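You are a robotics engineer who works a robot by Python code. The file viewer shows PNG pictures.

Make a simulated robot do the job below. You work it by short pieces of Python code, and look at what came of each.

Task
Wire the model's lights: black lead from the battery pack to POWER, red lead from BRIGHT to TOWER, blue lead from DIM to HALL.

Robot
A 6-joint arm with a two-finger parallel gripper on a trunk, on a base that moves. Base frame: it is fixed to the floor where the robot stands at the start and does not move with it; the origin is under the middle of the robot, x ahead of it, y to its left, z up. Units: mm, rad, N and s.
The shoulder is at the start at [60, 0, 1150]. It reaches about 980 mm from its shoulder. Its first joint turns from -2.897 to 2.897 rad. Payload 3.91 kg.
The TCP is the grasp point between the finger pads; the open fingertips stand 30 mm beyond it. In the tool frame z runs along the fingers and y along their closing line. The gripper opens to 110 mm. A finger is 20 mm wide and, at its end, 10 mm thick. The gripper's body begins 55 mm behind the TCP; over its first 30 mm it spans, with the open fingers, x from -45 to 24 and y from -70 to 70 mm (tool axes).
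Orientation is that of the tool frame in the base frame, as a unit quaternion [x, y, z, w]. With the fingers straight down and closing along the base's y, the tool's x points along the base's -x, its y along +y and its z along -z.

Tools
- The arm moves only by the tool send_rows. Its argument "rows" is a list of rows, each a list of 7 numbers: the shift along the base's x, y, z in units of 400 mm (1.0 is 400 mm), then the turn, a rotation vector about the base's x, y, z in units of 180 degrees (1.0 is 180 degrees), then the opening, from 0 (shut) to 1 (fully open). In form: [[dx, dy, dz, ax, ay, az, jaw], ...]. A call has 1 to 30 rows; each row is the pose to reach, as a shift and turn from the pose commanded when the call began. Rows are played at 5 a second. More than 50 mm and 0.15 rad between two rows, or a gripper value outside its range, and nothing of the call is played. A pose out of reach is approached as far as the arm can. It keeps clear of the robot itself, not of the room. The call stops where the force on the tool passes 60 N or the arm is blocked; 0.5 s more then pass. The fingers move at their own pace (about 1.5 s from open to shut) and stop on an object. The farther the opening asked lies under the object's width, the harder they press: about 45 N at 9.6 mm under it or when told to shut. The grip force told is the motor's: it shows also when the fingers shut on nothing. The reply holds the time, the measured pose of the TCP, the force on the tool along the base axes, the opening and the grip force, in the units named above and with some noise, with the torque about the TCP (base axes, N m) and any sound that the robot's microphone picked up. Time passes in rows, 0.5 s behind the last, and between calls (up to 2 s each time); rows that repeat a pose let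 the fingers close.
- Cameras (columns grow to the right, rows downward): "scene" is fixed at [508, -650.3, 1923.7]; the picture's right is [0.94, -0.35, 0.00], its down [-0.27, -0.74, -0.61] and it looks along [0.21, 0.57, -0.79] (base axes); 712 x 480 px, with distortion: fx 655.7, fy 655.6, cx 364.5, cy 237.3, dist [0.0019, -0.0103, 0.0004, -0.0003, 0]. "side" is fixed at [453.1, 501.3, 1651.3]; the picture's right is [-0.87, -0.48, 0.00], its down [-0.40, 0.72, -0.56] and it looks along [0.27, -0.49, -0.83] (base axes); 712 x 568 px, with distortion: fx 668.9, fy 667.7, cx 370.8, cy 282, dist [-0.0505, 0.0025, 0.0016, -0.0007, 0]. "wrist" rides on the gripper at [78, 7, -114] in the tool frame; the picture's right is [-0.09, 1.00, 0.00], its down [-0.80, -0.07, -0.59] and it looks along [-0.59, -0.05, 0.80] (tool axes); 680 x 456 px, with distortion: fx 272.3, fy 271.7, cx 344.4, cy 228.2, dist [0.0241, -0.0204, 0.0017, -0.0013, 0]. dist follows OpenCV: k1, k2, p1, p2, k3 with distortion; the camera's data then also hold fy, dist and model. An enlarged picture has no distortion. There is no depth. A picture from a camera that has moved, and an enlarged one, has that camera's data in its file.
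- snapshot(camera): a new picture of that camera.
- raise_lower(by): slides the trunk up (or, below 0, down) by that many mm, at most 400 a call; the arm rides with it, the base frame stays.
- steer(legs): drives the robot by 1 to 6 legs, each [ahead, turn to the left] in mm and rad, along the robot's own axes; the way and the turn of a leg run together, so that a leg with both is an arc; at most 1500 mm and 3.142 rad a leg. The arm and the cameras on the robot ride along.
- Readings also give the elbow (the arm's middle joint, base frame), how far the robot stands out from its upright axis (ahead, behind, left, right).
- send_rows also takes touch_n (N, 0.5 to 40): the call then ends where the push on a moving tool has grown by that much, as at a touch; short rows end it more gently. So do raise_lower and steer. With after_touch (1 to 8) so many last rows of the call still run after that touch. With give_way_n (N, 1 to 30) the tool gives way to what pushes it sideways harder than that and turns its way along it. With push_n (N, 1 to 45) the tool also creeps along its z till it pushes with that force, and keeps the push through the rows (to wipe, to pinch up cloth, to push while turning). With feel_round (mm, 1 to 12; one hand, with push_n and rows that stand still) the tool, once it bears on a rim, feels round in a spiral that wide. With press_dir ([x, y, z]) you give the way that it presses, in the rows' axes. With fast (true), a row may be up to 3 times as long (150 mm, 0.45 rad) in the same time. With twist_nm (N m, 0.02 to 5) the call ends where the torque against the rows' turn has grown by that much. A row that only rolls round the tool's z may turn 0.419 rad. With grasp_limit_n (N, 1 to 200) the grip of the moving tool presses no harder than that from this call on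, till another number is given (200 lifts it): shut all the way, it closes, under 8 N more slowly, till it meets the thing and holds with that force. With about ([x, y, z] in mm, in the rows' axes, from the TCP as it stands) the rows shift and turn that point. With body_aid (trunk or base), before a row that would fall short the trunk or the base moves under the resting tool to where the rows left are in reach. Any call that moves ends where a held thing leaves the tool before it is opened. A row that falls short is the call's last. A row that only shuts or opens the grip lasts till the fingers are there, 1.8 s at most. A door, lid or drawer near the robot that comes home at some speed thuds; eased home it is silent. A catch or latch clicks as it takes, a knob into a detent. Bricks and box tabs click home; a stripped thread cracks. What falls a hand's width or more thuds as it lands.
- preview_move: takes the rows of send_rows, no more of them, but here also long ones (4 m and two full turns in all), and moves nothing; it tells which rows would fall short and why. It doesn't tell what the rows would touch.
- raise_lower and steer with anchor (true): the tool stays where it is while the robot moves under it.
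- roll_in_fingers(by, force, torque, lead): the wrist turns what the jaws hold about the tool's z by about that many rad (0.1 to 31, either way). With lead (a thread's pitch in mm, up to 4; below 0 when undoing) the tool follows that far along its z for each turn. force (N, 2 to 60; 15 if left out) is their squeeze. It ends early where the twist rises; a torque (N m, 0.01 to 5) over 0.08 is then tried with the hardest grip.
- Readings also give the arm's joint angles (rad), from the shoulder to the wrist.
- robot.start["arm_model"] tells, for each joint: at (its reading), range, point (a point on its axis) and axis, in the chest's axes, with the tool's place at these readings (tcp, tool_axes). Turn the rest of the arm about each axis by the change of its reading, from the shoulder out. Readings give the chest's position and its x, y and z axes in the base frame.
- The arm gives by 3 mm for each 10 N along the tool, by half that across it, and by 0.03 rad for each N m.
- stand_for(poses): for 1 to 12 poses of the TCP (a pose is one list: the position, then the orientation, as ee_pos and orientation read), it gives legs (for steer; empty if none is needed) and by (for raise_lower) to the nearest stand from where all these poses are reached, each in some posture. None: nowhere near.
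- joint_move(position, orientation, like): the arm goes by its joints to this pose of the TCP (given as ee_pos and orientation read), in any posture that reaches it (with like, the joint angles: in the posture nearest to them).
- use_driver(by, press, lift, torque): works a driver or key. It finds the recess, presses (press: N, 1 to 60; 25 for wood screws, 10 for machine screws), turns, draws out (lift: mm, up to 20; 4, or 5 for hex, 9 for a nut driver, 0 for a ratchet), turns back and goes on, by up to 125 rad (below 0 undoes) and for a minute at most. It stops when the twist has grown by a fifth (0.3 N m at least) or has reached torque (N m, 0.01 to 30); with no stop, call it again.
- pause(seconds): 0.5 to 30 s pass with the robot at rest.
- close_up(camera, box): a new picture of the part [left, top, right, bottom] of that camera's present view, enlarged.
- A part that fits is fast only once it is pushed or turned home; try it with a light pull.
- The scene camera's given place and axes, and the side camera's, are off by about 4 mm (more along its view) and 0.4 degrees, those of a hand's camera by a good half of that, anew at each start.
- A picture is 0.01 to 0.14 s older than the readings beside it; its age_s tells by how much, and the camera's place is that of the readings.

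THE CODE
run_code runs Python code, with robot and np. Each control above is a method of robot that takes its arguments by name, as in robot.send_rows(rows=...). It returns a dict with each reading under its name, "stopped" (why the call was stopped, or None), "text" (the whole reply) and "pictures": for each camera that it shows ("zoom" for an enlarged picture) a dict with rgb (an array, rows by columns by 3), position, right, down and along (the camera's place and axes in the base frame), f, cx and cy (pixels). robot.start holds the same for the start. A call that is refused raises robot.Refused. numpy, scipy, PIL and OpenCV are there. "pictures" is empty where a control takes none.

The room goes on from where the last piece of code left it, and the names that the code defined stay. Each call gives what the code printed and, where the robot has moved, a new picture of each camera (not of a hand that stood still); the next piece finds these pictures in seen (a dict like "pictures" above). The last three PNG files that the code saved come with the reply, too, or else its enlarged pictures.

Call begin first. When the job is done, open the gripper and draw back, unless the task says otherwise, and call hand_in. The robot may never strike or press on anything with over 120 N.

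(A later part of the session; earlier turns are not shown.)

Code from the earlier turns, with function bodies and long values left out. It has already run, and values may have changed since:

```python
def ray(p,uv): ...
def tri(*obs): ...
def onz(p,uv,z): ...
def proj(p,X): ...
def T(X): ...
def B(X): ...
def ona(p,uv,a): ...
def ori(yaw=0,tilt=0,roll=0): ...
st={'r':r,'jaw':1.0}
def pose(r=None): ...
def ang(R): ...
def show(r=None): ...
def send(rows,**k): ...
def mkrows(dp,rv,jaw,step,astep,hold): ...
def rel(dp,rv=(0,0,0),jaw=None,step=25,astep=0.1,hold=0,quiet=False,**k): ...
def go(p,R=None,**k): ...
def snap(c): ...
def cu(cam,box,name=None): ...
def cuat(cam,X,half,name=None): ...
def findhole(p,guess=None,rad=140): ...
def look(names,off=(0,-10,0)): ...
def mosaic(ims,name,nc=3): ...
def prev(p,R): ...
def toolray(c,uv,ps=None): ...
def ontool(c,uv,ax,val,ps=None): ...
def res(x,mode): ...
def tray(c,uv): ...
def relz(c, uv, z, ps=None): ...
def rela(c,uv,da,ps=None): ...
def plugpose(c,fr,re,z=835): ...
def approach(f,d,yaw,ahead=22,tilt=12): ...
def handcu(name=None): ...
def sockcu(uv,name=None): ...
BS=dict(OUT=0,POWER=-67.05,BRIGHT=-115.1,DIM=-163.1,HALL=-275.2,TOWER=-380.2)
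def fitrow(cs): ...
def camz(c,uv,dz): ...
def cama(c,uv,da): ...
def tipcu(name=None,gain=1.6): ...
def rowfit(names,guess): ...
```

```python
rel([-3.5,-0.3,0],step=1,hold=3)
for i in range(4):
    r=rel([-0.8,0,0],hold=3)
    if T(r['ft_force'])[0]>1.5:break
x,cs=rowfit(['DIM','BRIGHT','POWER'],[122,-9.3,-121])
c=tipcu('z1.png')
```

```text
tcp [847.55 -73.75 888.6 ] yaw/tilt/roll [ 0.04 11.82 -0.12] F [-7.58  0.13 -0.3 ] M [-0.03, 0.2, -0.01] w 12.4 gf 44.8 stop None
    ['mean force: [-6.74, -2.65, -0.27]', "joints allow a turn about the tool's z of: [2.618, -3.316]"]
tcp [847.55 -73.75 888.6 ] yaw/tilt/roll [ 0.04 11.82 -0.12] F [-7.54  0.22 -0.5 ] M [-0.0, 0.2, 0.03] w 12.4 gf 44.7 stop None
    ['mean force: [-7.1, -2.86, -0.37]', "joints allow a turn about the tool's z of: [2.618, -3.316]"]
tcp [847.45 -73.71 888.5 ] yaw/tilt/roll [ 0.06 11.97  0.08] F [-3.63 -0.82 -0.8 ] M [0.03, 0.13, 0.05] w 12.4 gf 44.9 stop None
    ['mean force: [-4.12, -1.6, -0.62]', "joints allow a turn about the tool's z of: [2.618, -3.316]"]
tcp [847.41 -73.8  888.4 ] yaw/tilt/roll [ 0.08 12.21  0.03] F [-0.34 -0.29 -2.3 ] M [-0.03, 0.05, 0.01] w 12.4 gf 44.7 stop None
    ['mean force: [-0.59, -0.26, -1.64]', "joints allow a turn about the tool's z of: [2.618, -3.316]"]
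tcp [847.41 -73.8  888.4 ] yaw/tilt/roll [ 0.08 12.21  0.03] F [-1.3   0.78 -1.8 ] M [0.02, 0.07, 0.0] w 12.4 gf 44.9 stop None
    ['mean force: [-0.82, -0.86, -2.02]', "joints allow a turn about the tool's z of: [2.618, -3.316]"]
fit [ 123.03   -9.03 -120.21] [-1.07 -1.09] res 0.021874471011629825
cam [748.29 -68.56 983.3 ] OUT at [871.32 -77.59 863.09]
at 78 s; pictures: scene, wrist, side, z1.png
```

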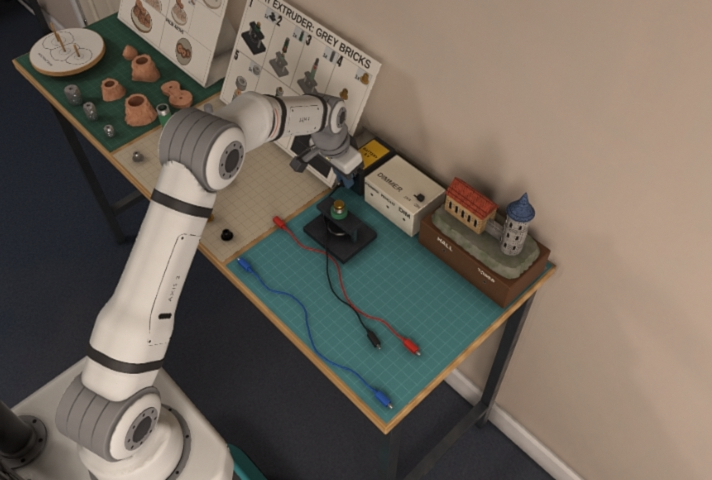

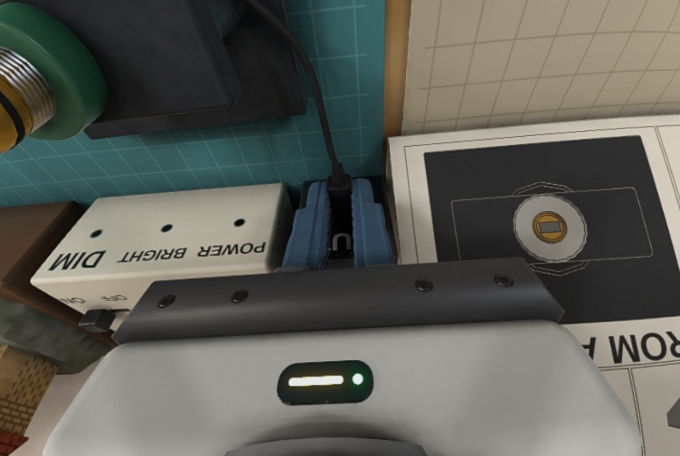

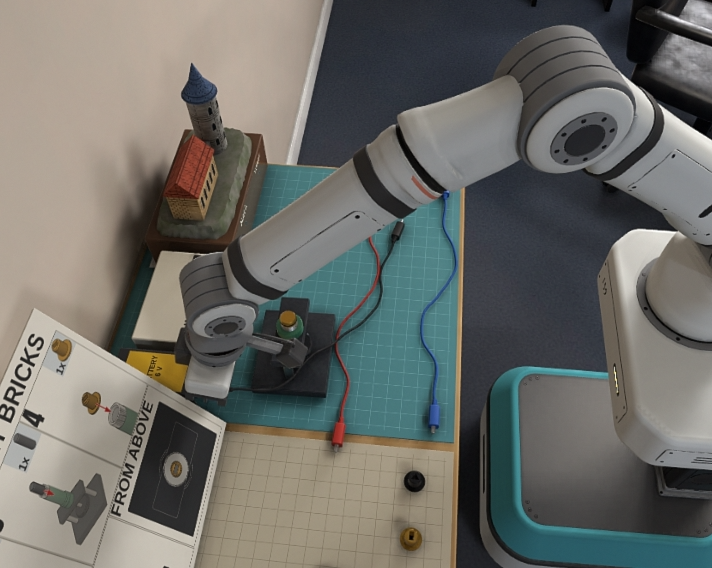

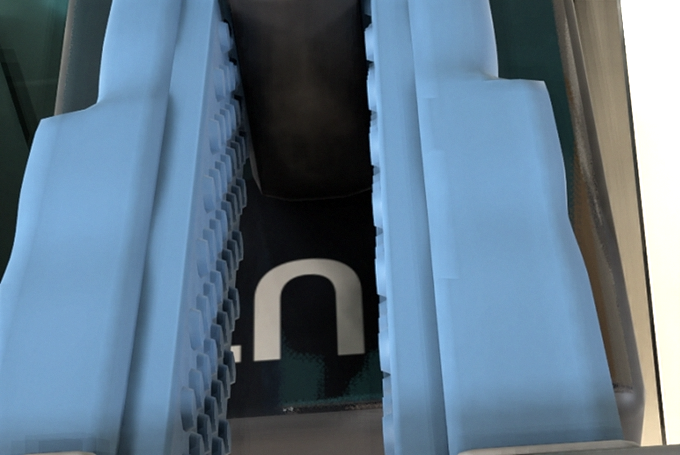

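```python
rel([-1.4,0,0],hold=3)
c=tipcu('z1.png')
rel([2.4,0,0],hold=3)
rel([0,0,0],jaw=0.2,hold=4)
rel([-12,0,55],step=10)
rel([-30,-10,30],step=15,hold=1)
cuat('wrist',[855,-78,863],57,'z2.png')
cuat('scene',[850,-78,869],60,'z3.png');
```

```text
tcp [847.32 -73.76 888.3 ] yaw/tilt/roll [-0.03 12.43 -0.  ] F [ 2.77  0.1  -1.9 ] M [-0.0, -0.01, 0.02] w 12.4 gf 44.6 stop None
    ['mean force: [2.72, 0.79, -2.56]', "joints allow a turn about the tool's z of: [2.618, -3.316]"]
tcp [847.55 -73.75 888.6 ] yaw/tilt/roll [ 0.04 11.82 -0.12] F [-4.98  0.09 -3.6 ] M [-0.03, 0.18, -0.01] w 12.4 gf 45.3 stop None
    ['mean force: [-3.73, -2.08, -3.33]', "joints allow a turn about the tool's z of: [2.618, -3.316]"]
tcp [847.68 -73.7  888.2 ] yaw/tilt/roll [ 0.04 11.82 -0.12] F [ 0.03  0.31 -0.5 ] M [-0.03, -0.01, 0.0] w 21.6 gf 0.0 stop None
    ['mean force: [-0.39, -0.17, -0.04]', "joints allow a turn about the tool's z of: [2.618, -3.316]"]
tcp [836.06 -73.34 942.7 ] yaw/tilt/roll [ 0.04 11.82 -0.12] F [-0.09  0.8   0.2 ] M [-0.01, 0.01, 0.04] w 21.6 gf 0.0 stop None
    ["joints allow a turn about the tool's z of: [2.618, -3.316]"]
tcp [807.12 -83.98 974.3 ] yaw/tilt/roll [ 0.05 11.95 -0.03] F [ 0.84  0.18 -0.1 ] M [0.02, -0.02, 0.02] w 21.6 gf 0.1 stop None
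    ["joints allow a turn about the tool's z of: [2.618, -3.316]"]
at 84 s; pictures: scene, wrist, side, z1.png, z2.png, z3.png
```

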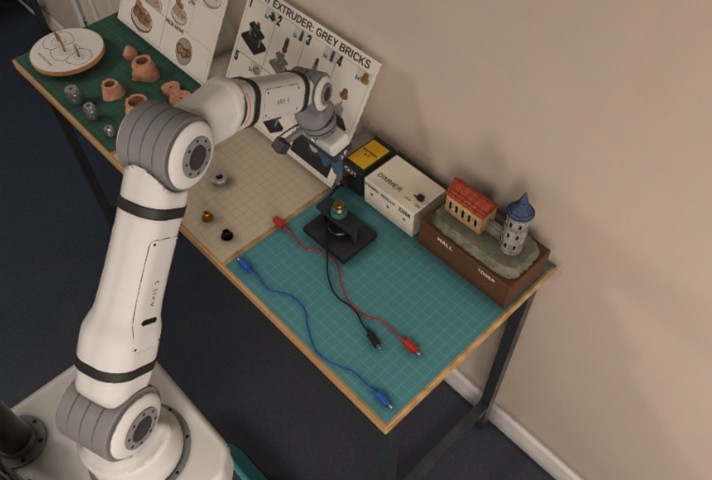

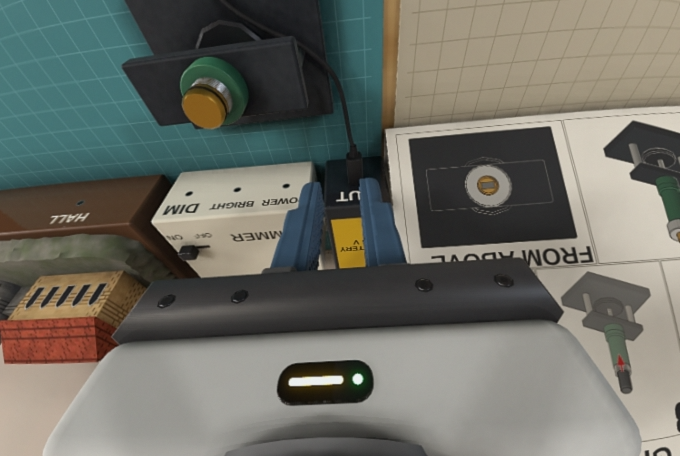

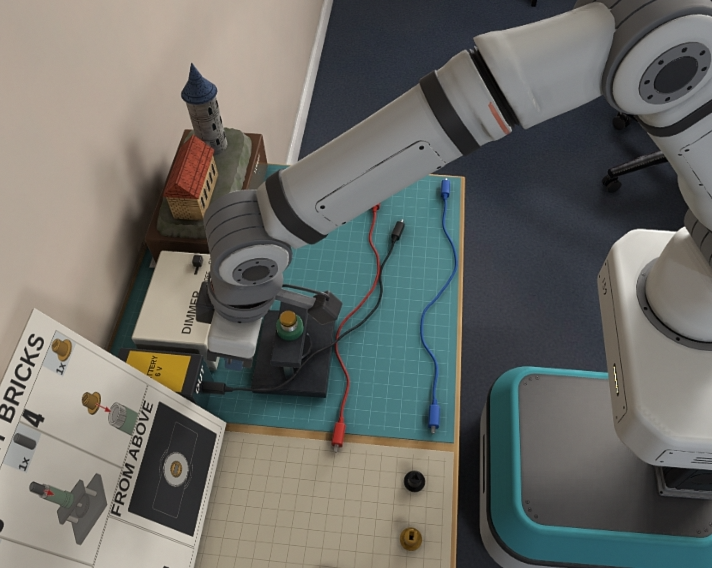

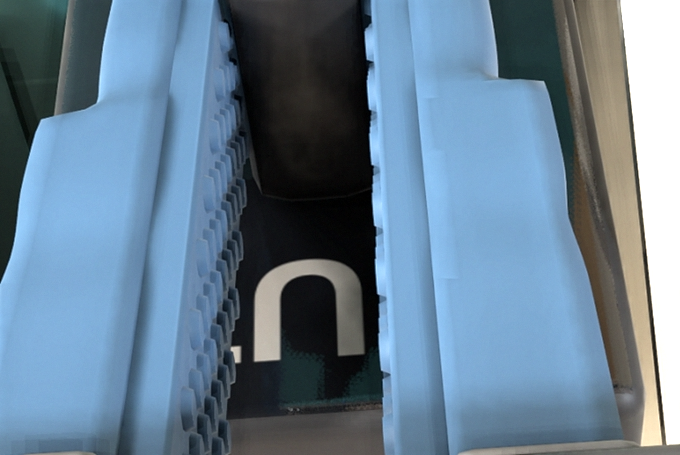

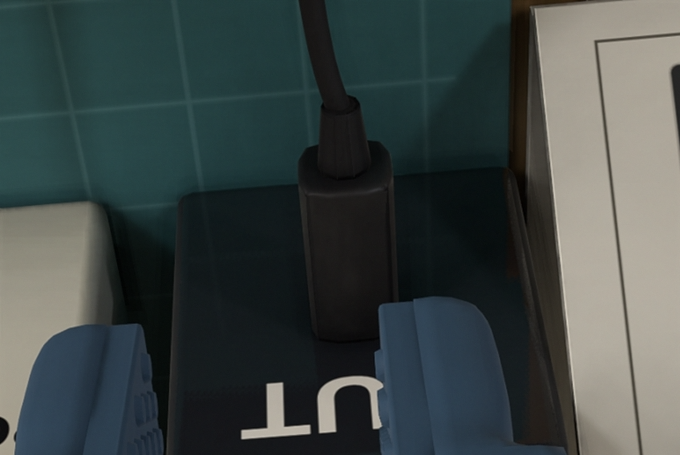

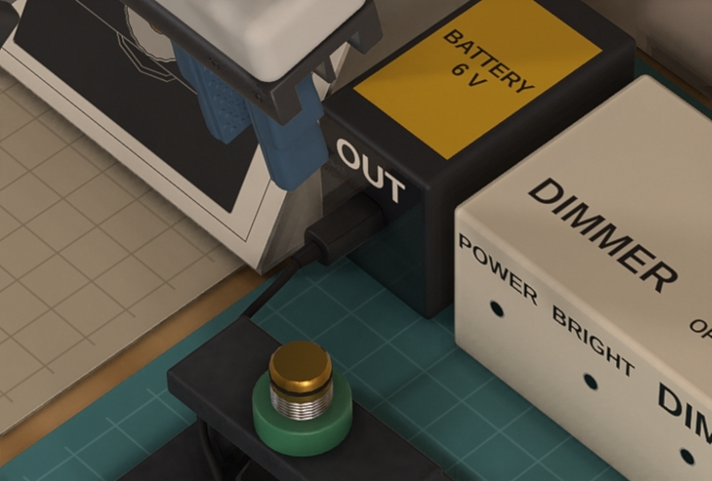

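```python
OFF=np.array([6.0,-8.0,-6.5])
sc=seen['scene'];sd=seen['side']
t=T(onz(sd,(402,221),835.5))+OFF;b=T(onz(sd,(394,243),835.5))+OFF;print(t,b)
t2=T(onz(sc,(380,350),835.5))+OFF;b2=T(onz(sc,(368,330),835.5))+OFF;print(t2,b2)
d=(t-b)+(t2-b2);yaw=np.degrees(np.arctan2(d[1],d[0]));d/=np.linalg.norm(d);print(yaw)
tc=(t+t2)/2-32*d
go([720,-250,1000],ori(-40,12))
go([tc[0],tc[1],950],ori(yaw,12),jaw=0.29)
go([tc[0],tc[1],888],ori(yaw,12),hold=2)
print(st['r']['joint angles'])
k1=cu('wrist',[287,125,401,201],'z1.png')
```

```text
[ 636.88 -404.38  829.  ] [ 646.11 -359.41  829.  ]
[ 634.7 -408.8  829. ] [ 648.03 -363.02  829.  ]
-103.95886540755362
tcp [ 719.91 -249.76  998.5 ] yaw/tilt/roll [-39.87  12.     0.45] F [1.06 1.18 0.1 ] M [0.02, 0.01, -0.02] w 21.6 gf 0.1 stop None
    ["joints allow a turn about the tool's z of: [1.92, -3.84]"]
tcp [ 643.8 -376.2  950.9] yaw/tilt/roll [-104.13   12.12   -0.26] F [ 0.29 -0.34 -0.6 ] M [-0.01, -0.03, 0.01] w 31.5 gf 0.0 stop None
    ["joints allow a turn about the tool's z of: [1.047, -4.887]"]
tcp [ 642.59 -376.22  887.6 ] yaw/tilt/roll [-104.06   12.11   -0.27] F [0.24 0.55 0.5 ] M [-0.04, -0.0, 0.01] w 31.5 gf 0.0 stop None
    ['mean force: [-0.13, 0.11, 0.05]', "joints allow a turn about the tool's z of: [1.047, -4.887]"]
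[0.136, 0.44, 0.0, 2.079, -0.339, 0.681, 1.955]
at 90 s; pictures: scene, wrist, side, z1.png
```

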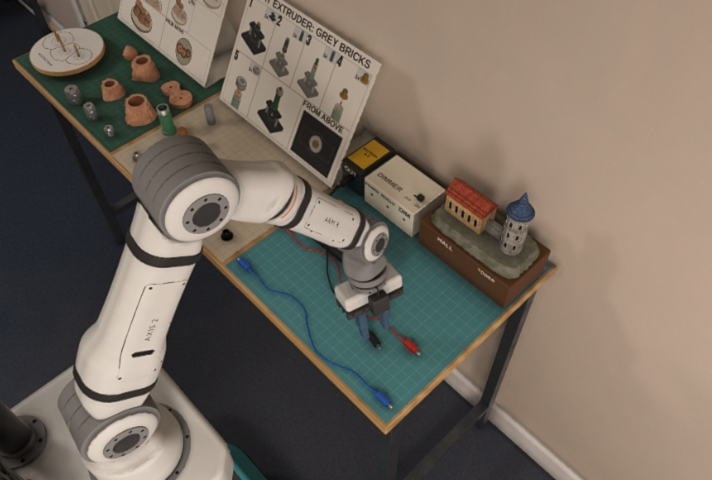

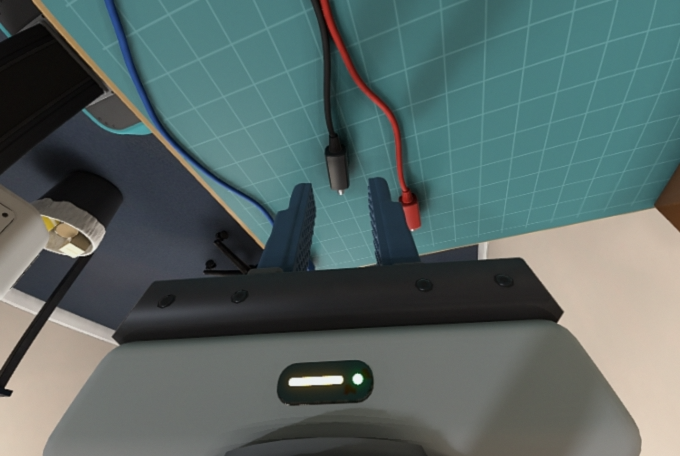

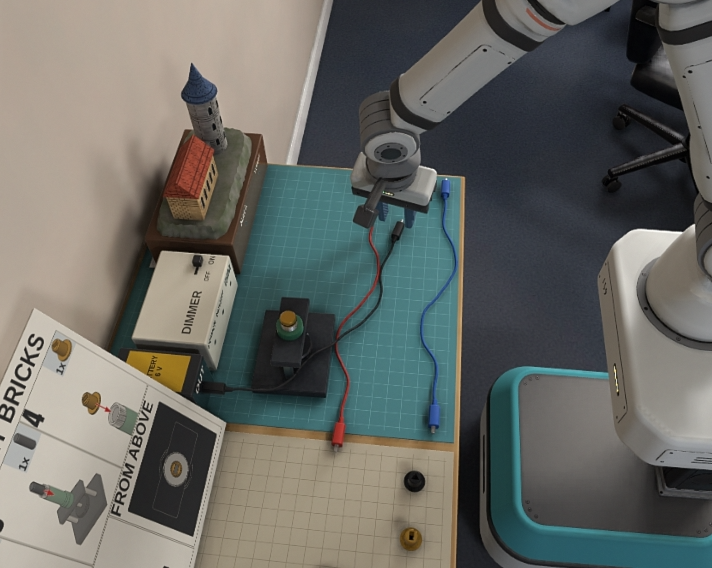

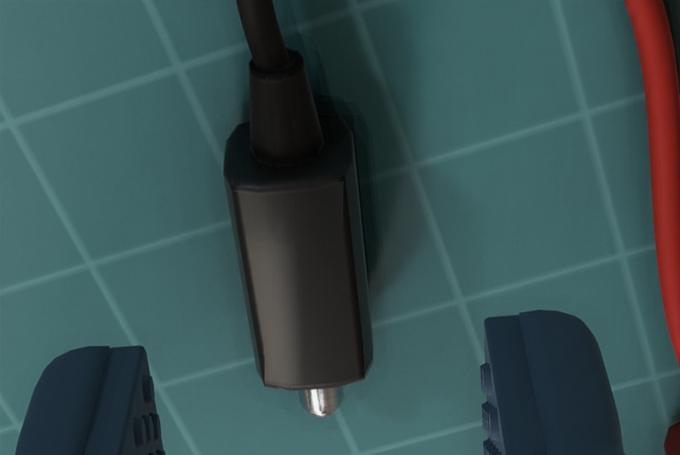

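```python
f,d,yaw=plugpose(k1,(314,385),(289,188))
st['jaw']=0.25
approach(f,d,yaw)
k2=handcu('z1.png')
```

```text
front [ -7.83 -22.46 -52.6 ] rear [ -1.17   3.81 -52.6 ] len 27.10400163244251 yaw -104.21214094657573
tcp [ 641.36 -375.03  865.4 ] yaw/tilt/roll [-104.08   12.      0.24] F [-0.43  0.51  0.5 ] M [0.03, -0.0, 0.0] w 27.9 gf 0.1 stop None
    ["joints allow a turn about the tool's z of: [1.047, -4.887]"]
tcp [ 640.85 -374.7   852.5 ] yaw/tilt/roll [-104.08   12.      0.24] F [ 0.23 -0.97  1.2 ] M [-0.02, 0.04, 0.01] w 27.9 gf 0.1 stop stopped in row 8: the force on the tool changed by as much as was asked; the commanded pose now lies on the row's line, as far along as the tool got
    ["joints allow a turn about the tool's z of: [0.873, -4.887]", "stopped in row 8: the force on the tool changed by as much as was asked; the commanded pose now lies on the row's line, as far along as the tool got"]
tcp [ 640.57 -376.87  855.3 ] yaw/tilt/roll [-104.08   12.      0.24] F [ 0.55 -0.24 -0.4 ] M [-0.03, -0.01, 0.01] w 27.9 gf 0.0 stop None
    ["joints allow a turn about the tool's z of: [0.873, -4.887]"]
at 94 s; pictures: scene, wrist, side, z1.png
```

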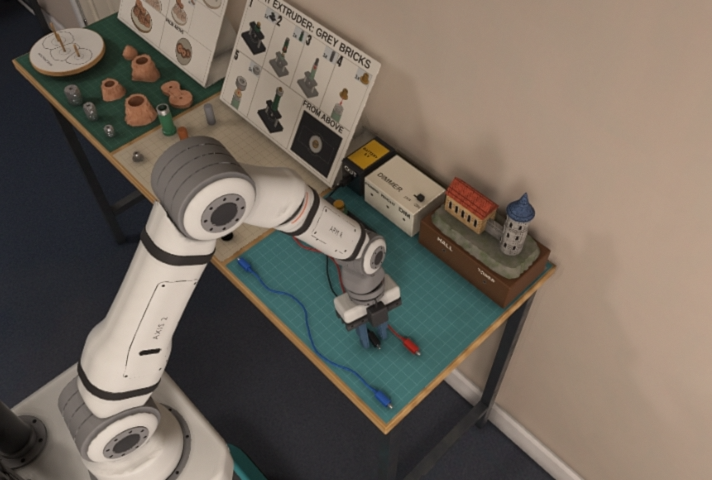

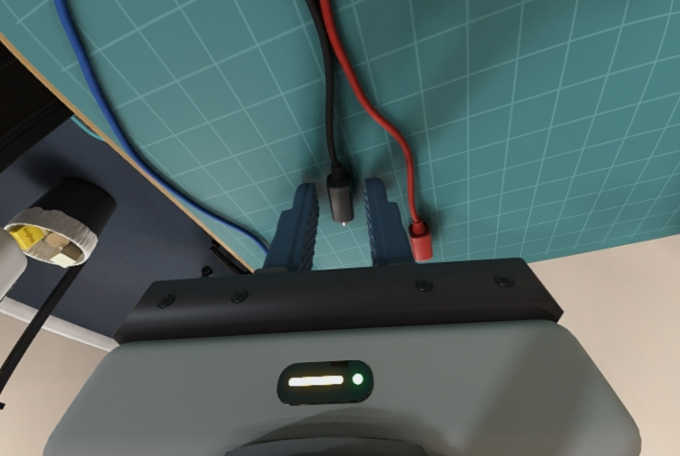

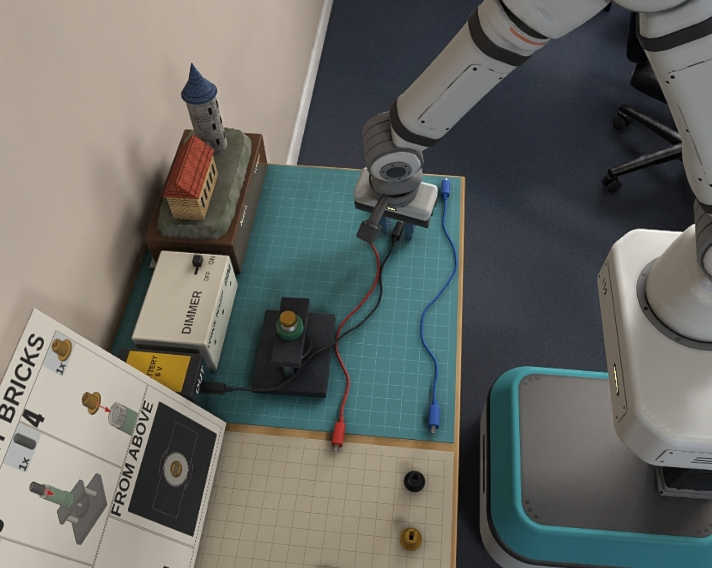

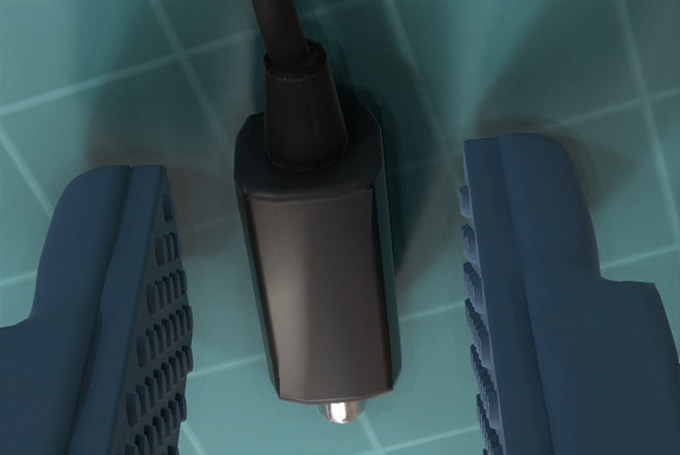

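```python
rel([0,0,0],jaw=0.0,hold=3,grasp_limit_n=50)
k3=handcu('z1.png')
rel([0,5,42],step=10)
go([700,-315,897],ori(-55,12),step=12)
go([770,-275,897],ori(-5,12),step=12)
go([822,-255,897],ori(0,12),step=12,hold=1)
k4=handcu('z2.png')
cuat('side',[740,-180,850],110,'z3.png');
```

```text
tcp [ 640.7  -376.82  855.2 ] yaw/tilt/roll [-104.08   12.      0.24] F [ 0.3  -0.57  0.3 ] M [-0.0, -0.01, 0.01] w 12.6 gf 44.8 stop None
    ['mean force: [-0.03, -0.03, -0.01]', "joints allow a turn about the tool's z of: [0.873, -4.887]"]
tcp [ 640.94 -371.25  897.6 ] yaw/tilt/roll [-104.08   12.      0.24] F [0.02 0.54 0.3 ] M [0.01, -0.0, -0.01] w 12.6 gf 44.7 stop None
    ["joints allow a turn about the tool's z of: [1.047, -4.887]"]
tcp [ 699.59 -315.07  896.2 ] yaw/tilt/roll [-55.04  12.38  -0.32] F [-0.49 -0.12 -1.  ] M [-0.03, -0.01, 0.01] w 12.6 gf 45.1 stop None
    ["joints allow a turn about the tool's z of: [1.745, -4.189]"]
tcp [ 771.12 -275.18  896.1 ] yaw/tilt/roll [-4.74 11.87  0.02] F [-0.51  0.33 -1.  ] M [0.02, -0.01, -0.01] w 12.6 gf 44.6 stop None
    ["joints allow a turn about the tool's z of: [2.793, -3.142]"]
tcp [ 822.47 -253.88  898.5 ] yaw/tilt/roll [-0.03 11.66  0.28] F [ 0.81 -0.9   0.5 ] M [-0.03, -0.03, -0.01] w 12.6 gf 44.6 stop None
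    ["joints allow a turn about the tool's z of: [2.967, -2.967]"]
at 103 s; pictures: scene, wrist, side, z1.png, z2.png, z3.png
```

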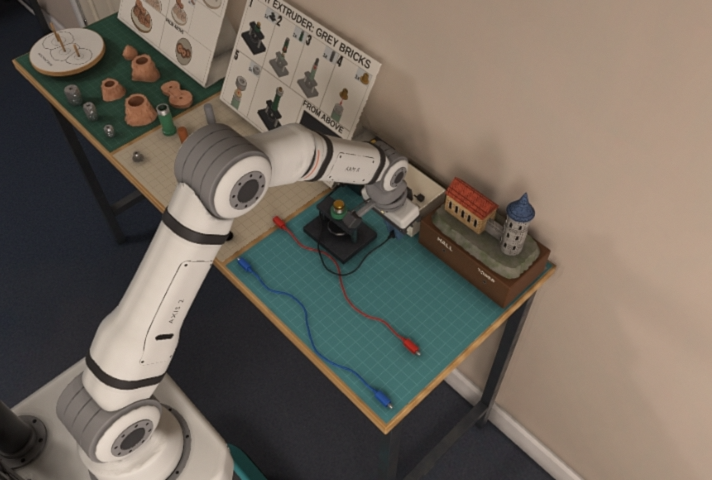

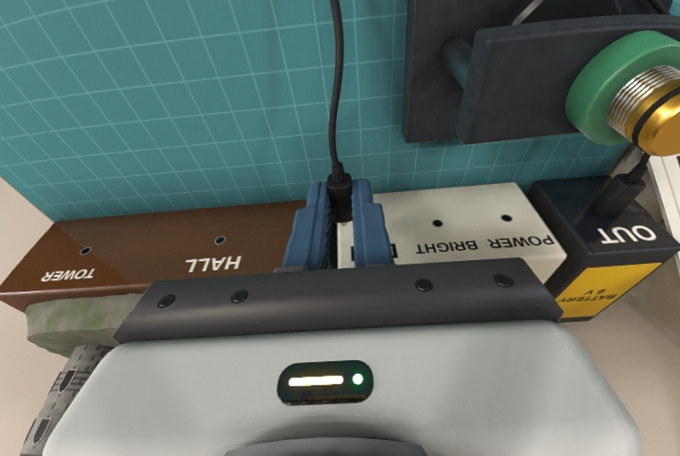

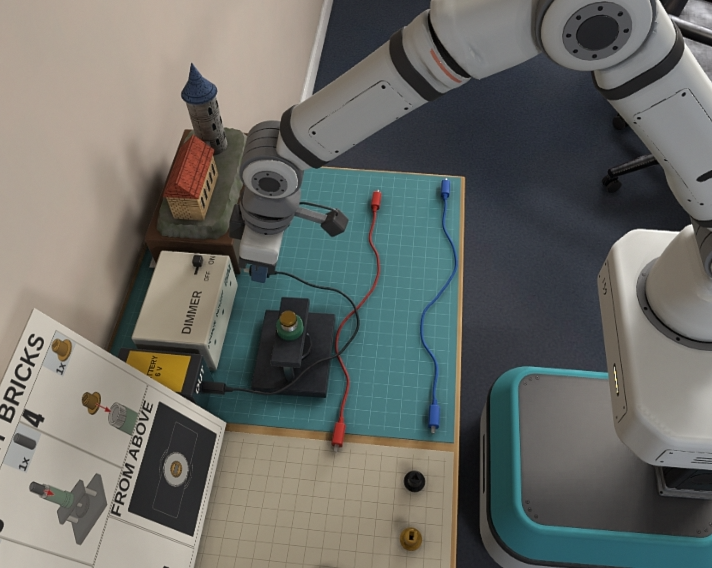

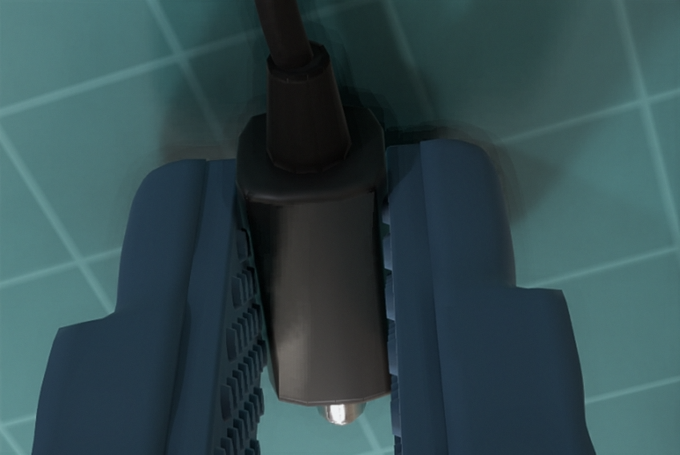

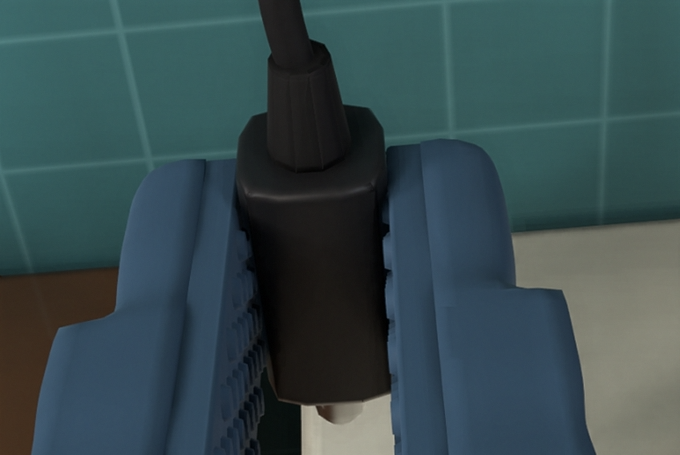

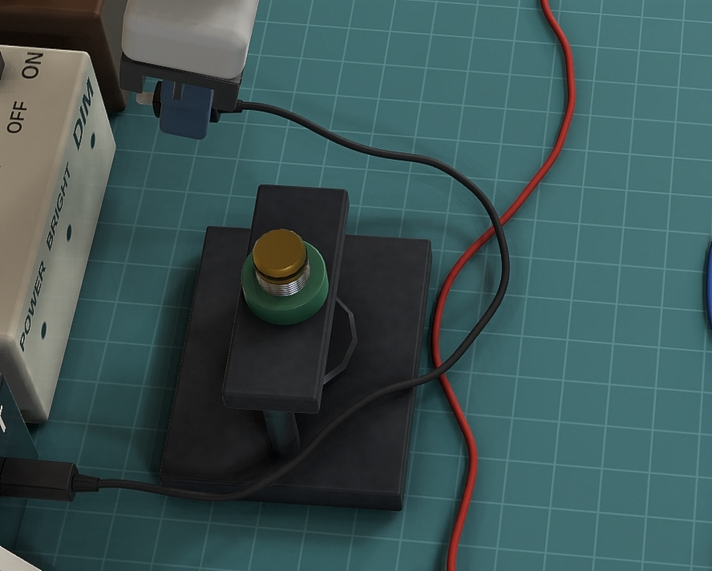

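```python
go([826,-195,894],ori(0,12),step=8,touch_n=5)
go([826,-141,891],ori(0,12),step=8,touch_n=5,hold=1)
k4=handcu('z1.png')
x,cs=rowfit(['HALL','DIM','BRIGHT','POWER'],[145,58,-124])
c=tipcu('z2.png',1.0)
cuat('scene',[760,-170,860],75,'z3.png');
```

```text
tcp [ 823.6  -196.59  894.2 ] yaw/tilt/roll [-0.19 12.16 -0.16] F [-0.31  0.79  0.5 ] M [-0.0, -0.03, -0.01] w 12.6 gf 45.3 stop None
    ["joints allow a turn about the tool's z of: [2.793, -3.142]"]
tcp [ 826.65 -139.9   889.5 ] yaw/tilt/roll [-0.15 11.89  0.24] F [ 0.64 -0.28  0.5 ] M [0.0, -0.02, -0.04] w 12.6 gf 45.3 stop None
    ["joints allow a turn about the tool's z of: [2.618, -3.316]"]
fit [ 143.62   57.86 -123.61] [-1.11 -1.91] res 0.038159455143017745
cam [ 727.28 -135.21  985.9 ] OUT at [870.91 -77.35 862.29]
at 109 s; pictures: scene, wrist, side, z1.png, z2.png, z3.png
```

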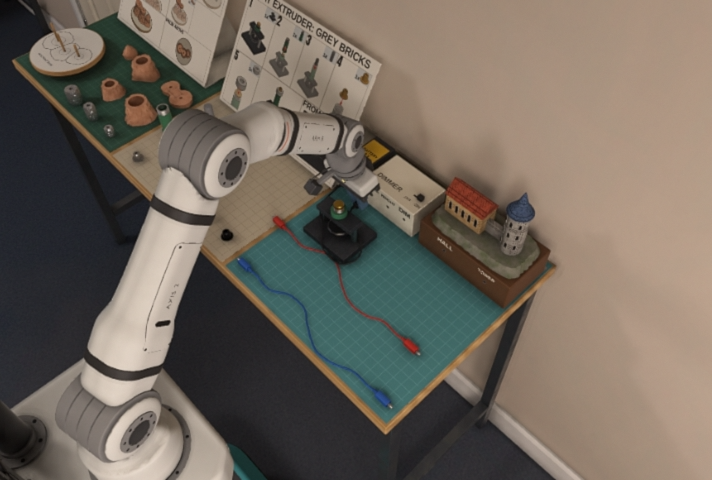

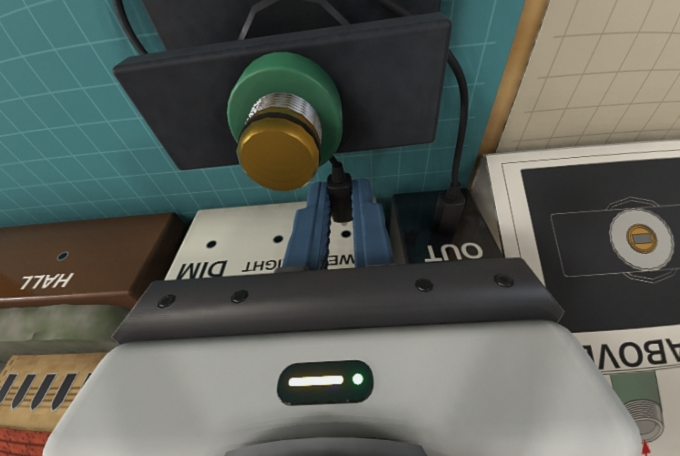

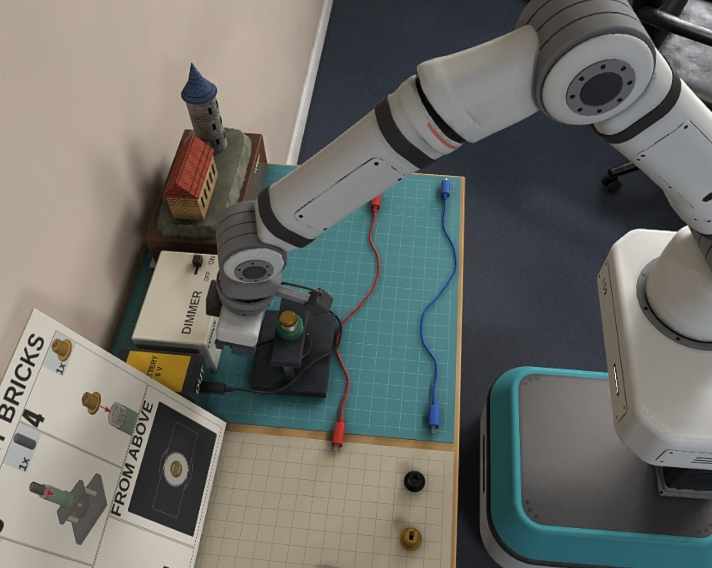

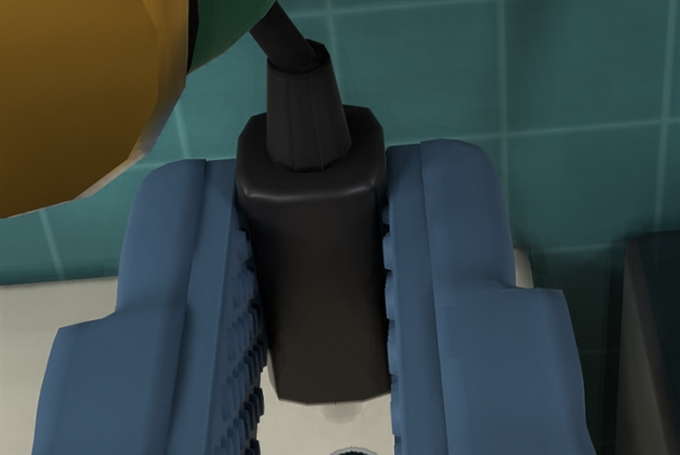

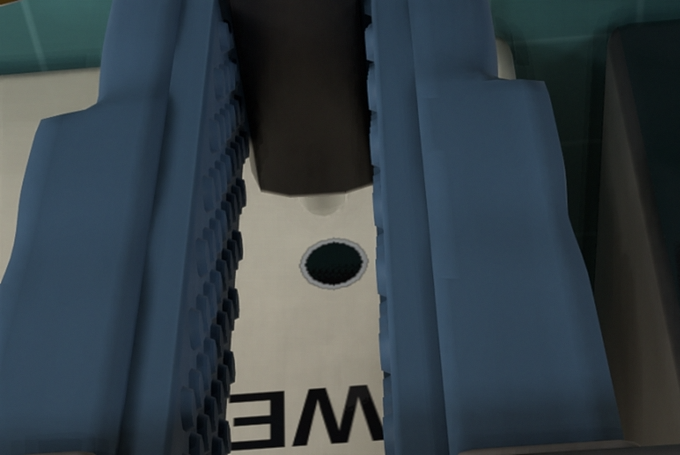

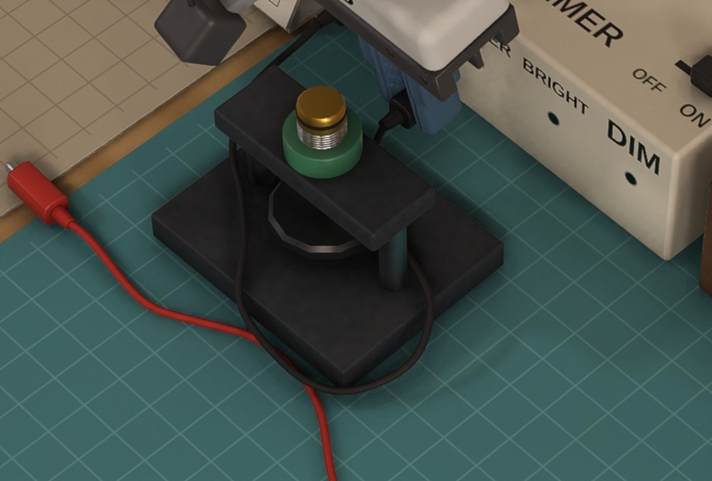

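```python
def sockrel(x,n): return x[:3]+BS[n]*np.array([x[3],1,x[4]])
def align(n,names,guess,tgt=(140,-9.0,-121.2),it=3):
    g=np.array(guess,float)
    for i in range(it+1):
        x,cs=rowfit(names,g);s=sockrel(x,n);e=s-np.array(tgt);print(n,'rel',s,'err',e,'tilt',ang(pose()[1]))
        if (abs(e[1])<0.45 and abs(e[2])<0.45) or i==it:return x
        rel(e,step=3,hold=2,quiet=True);g=x[:3]-e
x=align('POWER',['HALL','DIM','BRIGHT','POWER'],x[:3])
rel([13,0,0],step=1.2,touch_n=4)
x,cs=rowfit(['HALL','DIM','BRIGHT'],x[:3]-[11,0,0]);print(sockrel(x,'POWER'))
c=tipcu('z1.png',1.0)
```

```text
fit [ 143.71   57.83 -123.71] [-0.84 -2.18] res 0.04363331849219107
cam [ 727.28 -135.21  985.9 ] OUT at [871.   -77.38 862.19]
POWER rel [ 143.77   -9.22 -123.57] err [ 3.77 -0.22 -2.37] tilt [-0.15 11.89  0.24]
fit [ 140.95   57.9  -120.51] [-0.03 -0.81] res 0.034211139432265725
cam [ 730.65 -134.49  982.5 ] OUT at [871.6  -76.59 861.99]
POWER rel [ 140.95   -9.15 -120.46] err [ 0.95 -0.15  0.74] tilt [-0.15 11.89  0.24]
fit [ 138.99   57.9  -121.55] [-0.85 -1.54] res 0.030740277812195606
cam [ 731.39 -135.03  982.9 ] OUT at [870.38 -77.13 861.35]
POWER rel [ 139.04   -9.15 -121.45] err [-0.96 -0.15 -0.25] tilt [-0.15 11.89  0.24]
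tcp [ 843.2  -141.21  887.8 ] yaw/tilt/roll [-0.15 11.89  0.24] F [-1.14  0.39 -0.3 ] M [-0.02, 0.03, 0.03] w 12.5 gf 44.8 stop stopped in row 10: the force on the tool changed by as much as was asked; the commanded pose now lies on the row's line, as far along as the tool got
    ["joints allow a turn about the tool's z of: [2.618, -3.142]", "stopped in row 10: the force on the tool changed by as much as was asked; the commanded pose now lies on the row's line, as far along as the tool got"]
Traceback (most recent call last):
  File "code37", line 10, in <module>
    x,cs=rowfit(['HALL','DIM','BRIGHT'],x[:3]-[11,0,0]);print(sockrel(x,'POWER'))
         ~~~~~~^^^^^^^^^^^^^^^^^^^^^^^^^^^^^^^^^^^^^^^^
  File "code26", line 10, in rowfit
    uv=proj(w,X)[0];c=sockcu(uv);h=findhole(c,proj(c,X)[0],50)
                      ~~~~~~^^^^
  File "code24", line 3, in sockcu
    u,v=uv;c=cu('wrist',[u-57,v-38,u+57,v+38],name);return c
             ~~^^^^^^^^^^^^^^^^^^^^^^^^^^^^^^^^^^^^
  File "code6", line 36, in cu
    p=robot.close_up(camera=cam,box=[int(x) for x in box])['pictures']['zoom']
      ~~~~~~~~~~~~~~^^^^^^^^^^^^^^^^^^^^^^^^^^^^^^^^^^^^^^
Refused: -14 is not a number from 0 to 680
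at 113 s; pictures: scene, wrist, side, 325_zoom.png, 326_zoom.png, 327_zoom.png
```

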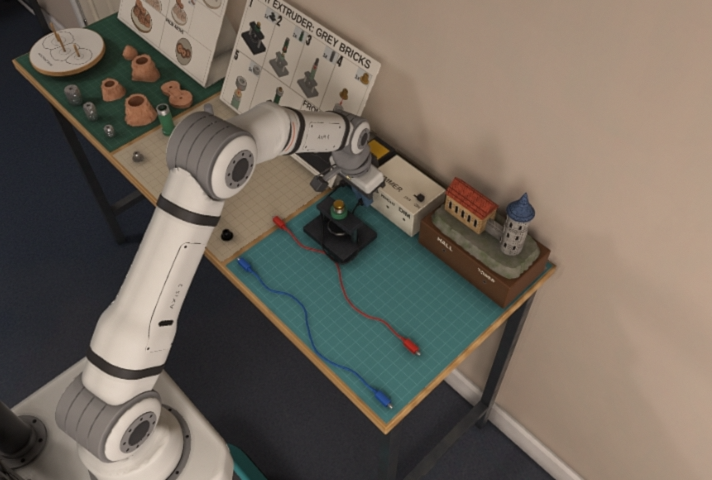

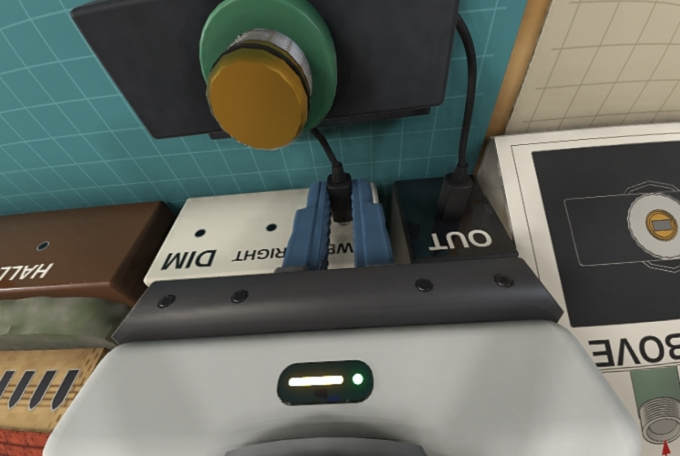

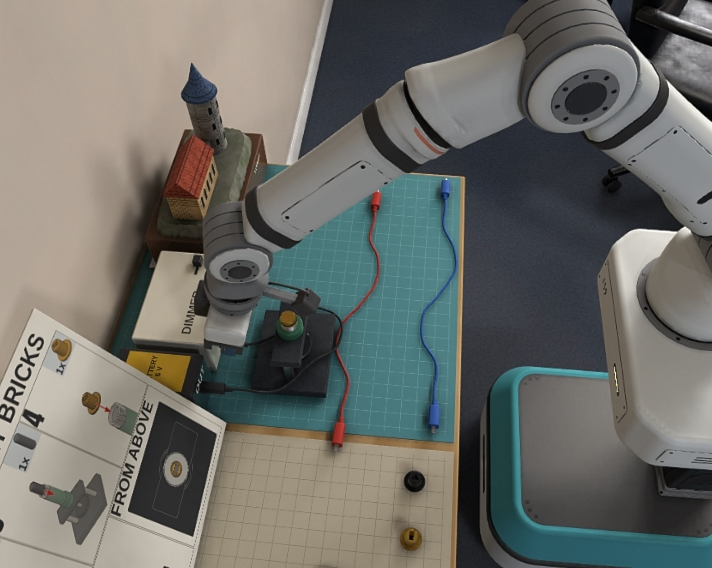

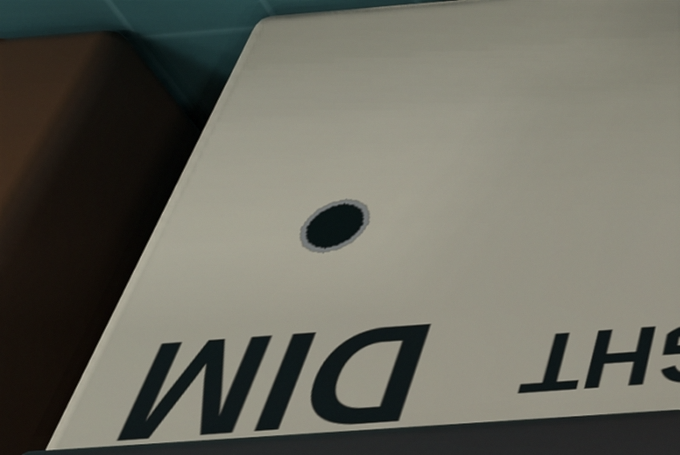

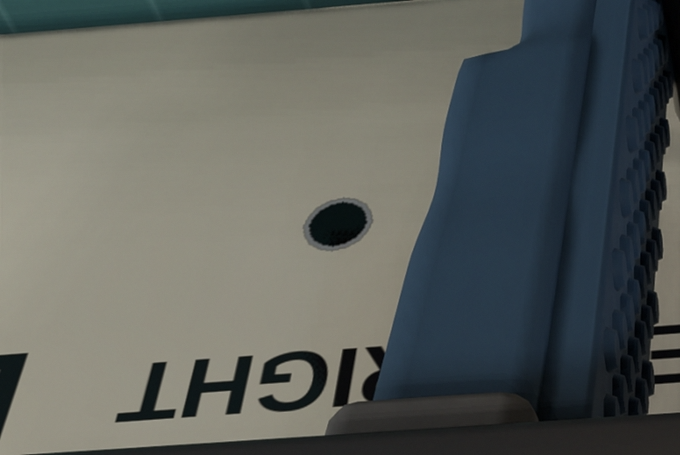

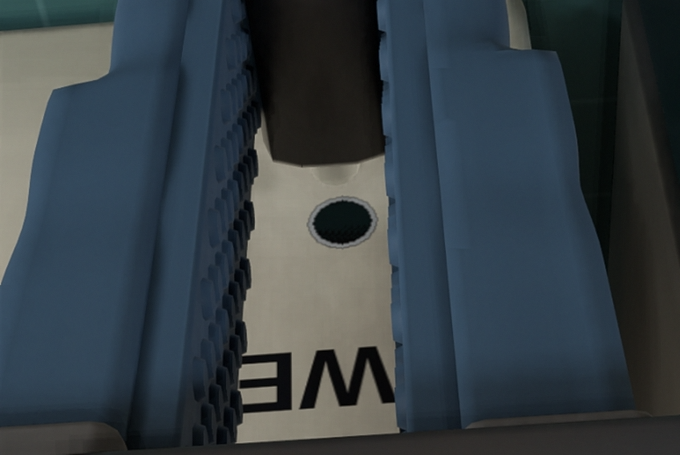

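```python
def sockcu(uv,name=None):
    u=np.clip(uv[0],57,623);v=np.clip(uv[1],38,418);return cu('wrist',[u-57,v-38,u+57,v+38],name)
def fm(r):
    return T(r['mean force']) if 'mean force' in r else T(r['ft_force'])
def seat(n,names,x):
    x,cs=rowfit(names,x[:3]);s=sockrel(x,n);print('before',s)
    assert s[0]<131.5
    rel([s[0]-122.2+1.5,0,0],step=0.7,hold=3,touch_n=20)
    for i in range(7):
        r=rel([1.1,0,0],step=0.6,hold=3,quiet=True);F=fm(r)
        x,cs=rowfit(names,x[:3]*[0,1,1]+[122.5,0,0]);print('F',F,sockrel(x,n),[l for l in r['text'].split('\n') if 'heard' in l])
        if F[0]<-15:break
    return x
x=seat('POWER',['HALL','DIM','BRIGHT'],np.array([128,57.9,-121.5]))
c=tipcu('z1.png',1.0)
```

```text
fit [ 128.4    57.91 -121.19] [-2.17 -1.91] res 0.043488113885485555
cam [ 741.89 -136.21  983.5 ] OUT at [870.29 -78.31 862.31]
before [ 128.55   -9.14 -121.06]
tcp [ 845.54 -140.59  889.6 ] yaw/tilt/roll [-0.2  11.01 -0.04] F [-11.41  -2.67  -0.4 ] M [-0.04, 0.28, -0.01] w 12.5 gf 45.1 stop None
    ['mean force: [-9.68, -6.63, -0.36]', "joints allow a turn about the tool's z of: [2.618, -3.142]"]
fit [ 121.84   57.79 -122.53] [-1.09 -0.5 ] res 0.021702726232296195
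cam [ 748.84 -135.53  985.1 ] OUT at [870.68 -77.74 862.57]
F [-9.1  -0.55 -0.97] [ 121.91   -9.26 -122.5 ] []
fit [ 121.3    57.77 -122.23] [-1.82 -1.56] res 0.03641517964878958
cam [ 749.89 -135.87  984.5 ] OUT at [871.19 -78.11 862.27]
F [-8.88 -0.48 -0.68] [ 121.43   -9.28 -122.13] ['heard: snap']
fit [ 120.5    57.81 -122.31] [-0.97 -0.76] res 0.019494080080694427
cam [ 750.74 -135.92  985.1 ] OUT at [871.25 -78.11 862.79]
F [-8.71  0.1  -0.65] [ 120.57   -9.24 -122.26] []
fit [ 120.29   57.83 -122.45] [-1.06 -0.67] res 0.021152516016076803
cam [ 750.97 -135.9   985.3 ] OUT at [871.25 -78.08 862.85]
F [-10.98  -0.37  -0.18] [ 120.36   -9.22 -122.41] []
fit [ 119.66   57.9  -123.12] [-2.01 -1.29] res 0.04013198093453581
cam [ 751.12 -134.55  985.  ] OUT at [870.78 -76.66 861.88]
F [-13.76  -0.52   0.1 ] [ 119.79   -9.15 -123.03] []
fit [ 119.63   57.93 -123.1 ] [-2.05 -1.26] res 0.04095168453028039
cam [ 751.21 -134.59  985.  ] OUT at [870.84 -76.66 861.9 ]
F [-13.7   -0.14  -0.22] [ 119.77   -9.12 -123.02] []
fit [ 119.27   58.18 -123.54] [-1.35 -0.1 ] res 0.027081747239839884
cam [ 752.92 -135.67  985.2 ] OUT at [872.2  -77.49 861.66]
F [-18.85   0.79  -0.64] [ 119.37   -8.87 -123.53] []
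at 124 s; pictures: scene, wrist, side, z1.png
```

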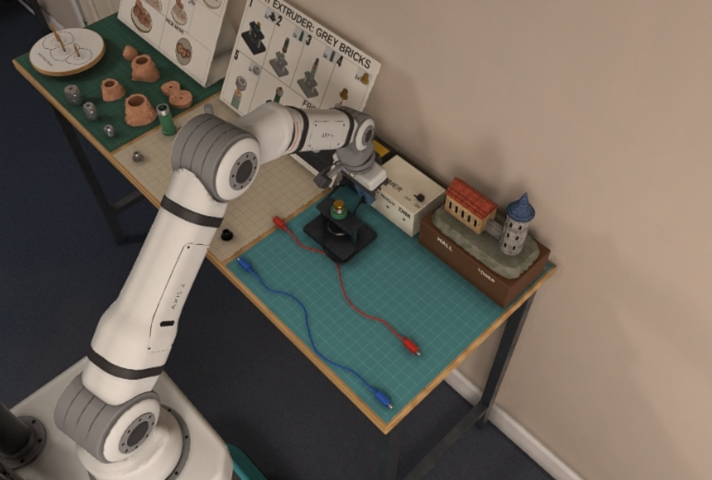

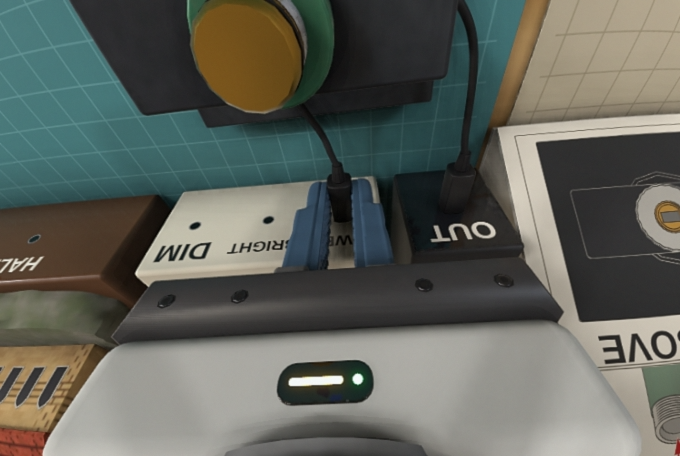

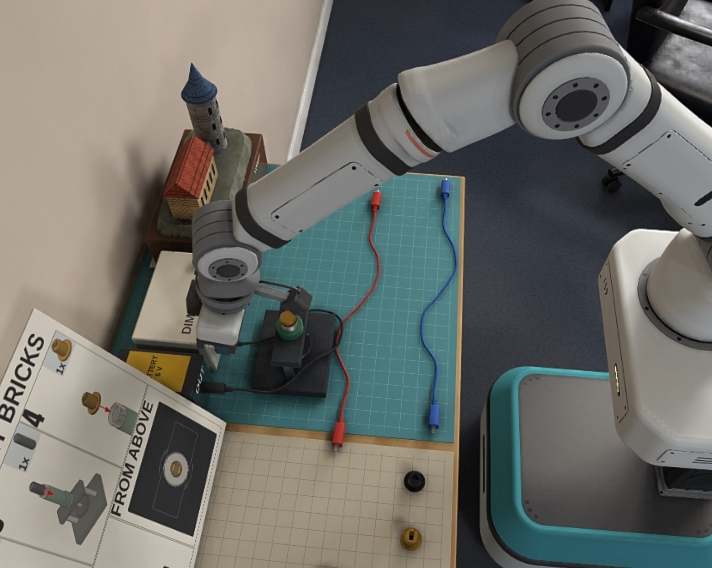

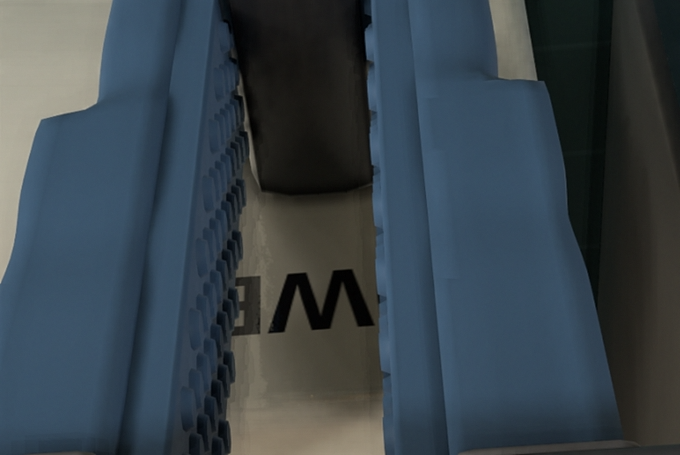

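```python
def release():
    F=fm(st['r'])
    for i in range(5):
        if F[0]>-3.5:break
        r=rel([max((F[0]+2)/3.0,-4),0,0],step=1,hold=3,quiet=True);F=fm(r);print(F)
    rel([0,0,0],jaw=0.2,hold=4)
    rel([-10,0,55],step=10,quiet=True)
    rel([-25,0,45],step=15,hold=1)
release()
go([730,-130,1010],ori(45,12))
go([690,-52,960],ori(88,12),jaw=0.27)
go([690,-47,890],ori(88,12),hold=2)
k1=cu('wrist',[287,125,401,201],'z1.png')
cuat('scene',[790,-170,860],75,'z3.png');
```

```text
[-10.87   0.11  -0.78]
[-4.47 -0.24 -1.28]
[-0.16  0.35  0.39]
tcp [ 849.92 -140.53  888.2 ] yaw/tilt/roll [-0.04 11.75  0.14] F [ 0.1  -0.26  0.1 ] M [-0.01, -0.03, 0.0] w 21.4 gf 0.1 stop None
    ['mean force: [-0.21, -0.27, 0.07]', "joints allow a turn about the tool's z of: [2.618, -3.142]"]
tcp [ 814.03 -140.09  990.3 ] yaw/tilt/roll [-0.04 11.75  0.14] F [ 0.63 -0.06  1.6 ] M [0.02, 0.04, 0.01] w 21.4 gf 0.0 stop None
    ["joints allow a turn about the tool's z of: [2.618, -3.142]"]
tcp [ 730.07 -131.29 1009.3 ] yaw/tilt/roll [45.11 12.3   0.09] F [-0.67  0.73  0.7 ] M [0.01, -0.01, 0.01] w 21.4 gf 0.0 stop None
    ["joints allow a turn about the tool's z of: [3.665, -2.269]"]
tcp [689.71 -51.06 959.6 ] yaw/tilt/roll [87.82 11.98 -0.02] F [-0.59  0.15  0.1 ] M [0.02, -0.03, 0.02] w 29.6 gf 0.1 stop None
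    ["joints allow a turn about the tool's z of: [4.363, -1.571]"]
tcp [689.11 -47.42 889.9 ] yaw/tilt/roll [88.28 11.87 -0.14] F [0.29 0.42 0.3 ] M [-0.01, -0.02, 0.02] w 29.6 gf 0.1 stop None
    ['mean force: [0.41, 0.27, -0.26]', "joints allow a turn about the tool's z of: [4.363, -1.571]"]
at 137 s; pictures: scene, wrist, side, z1.png, z3.png
```

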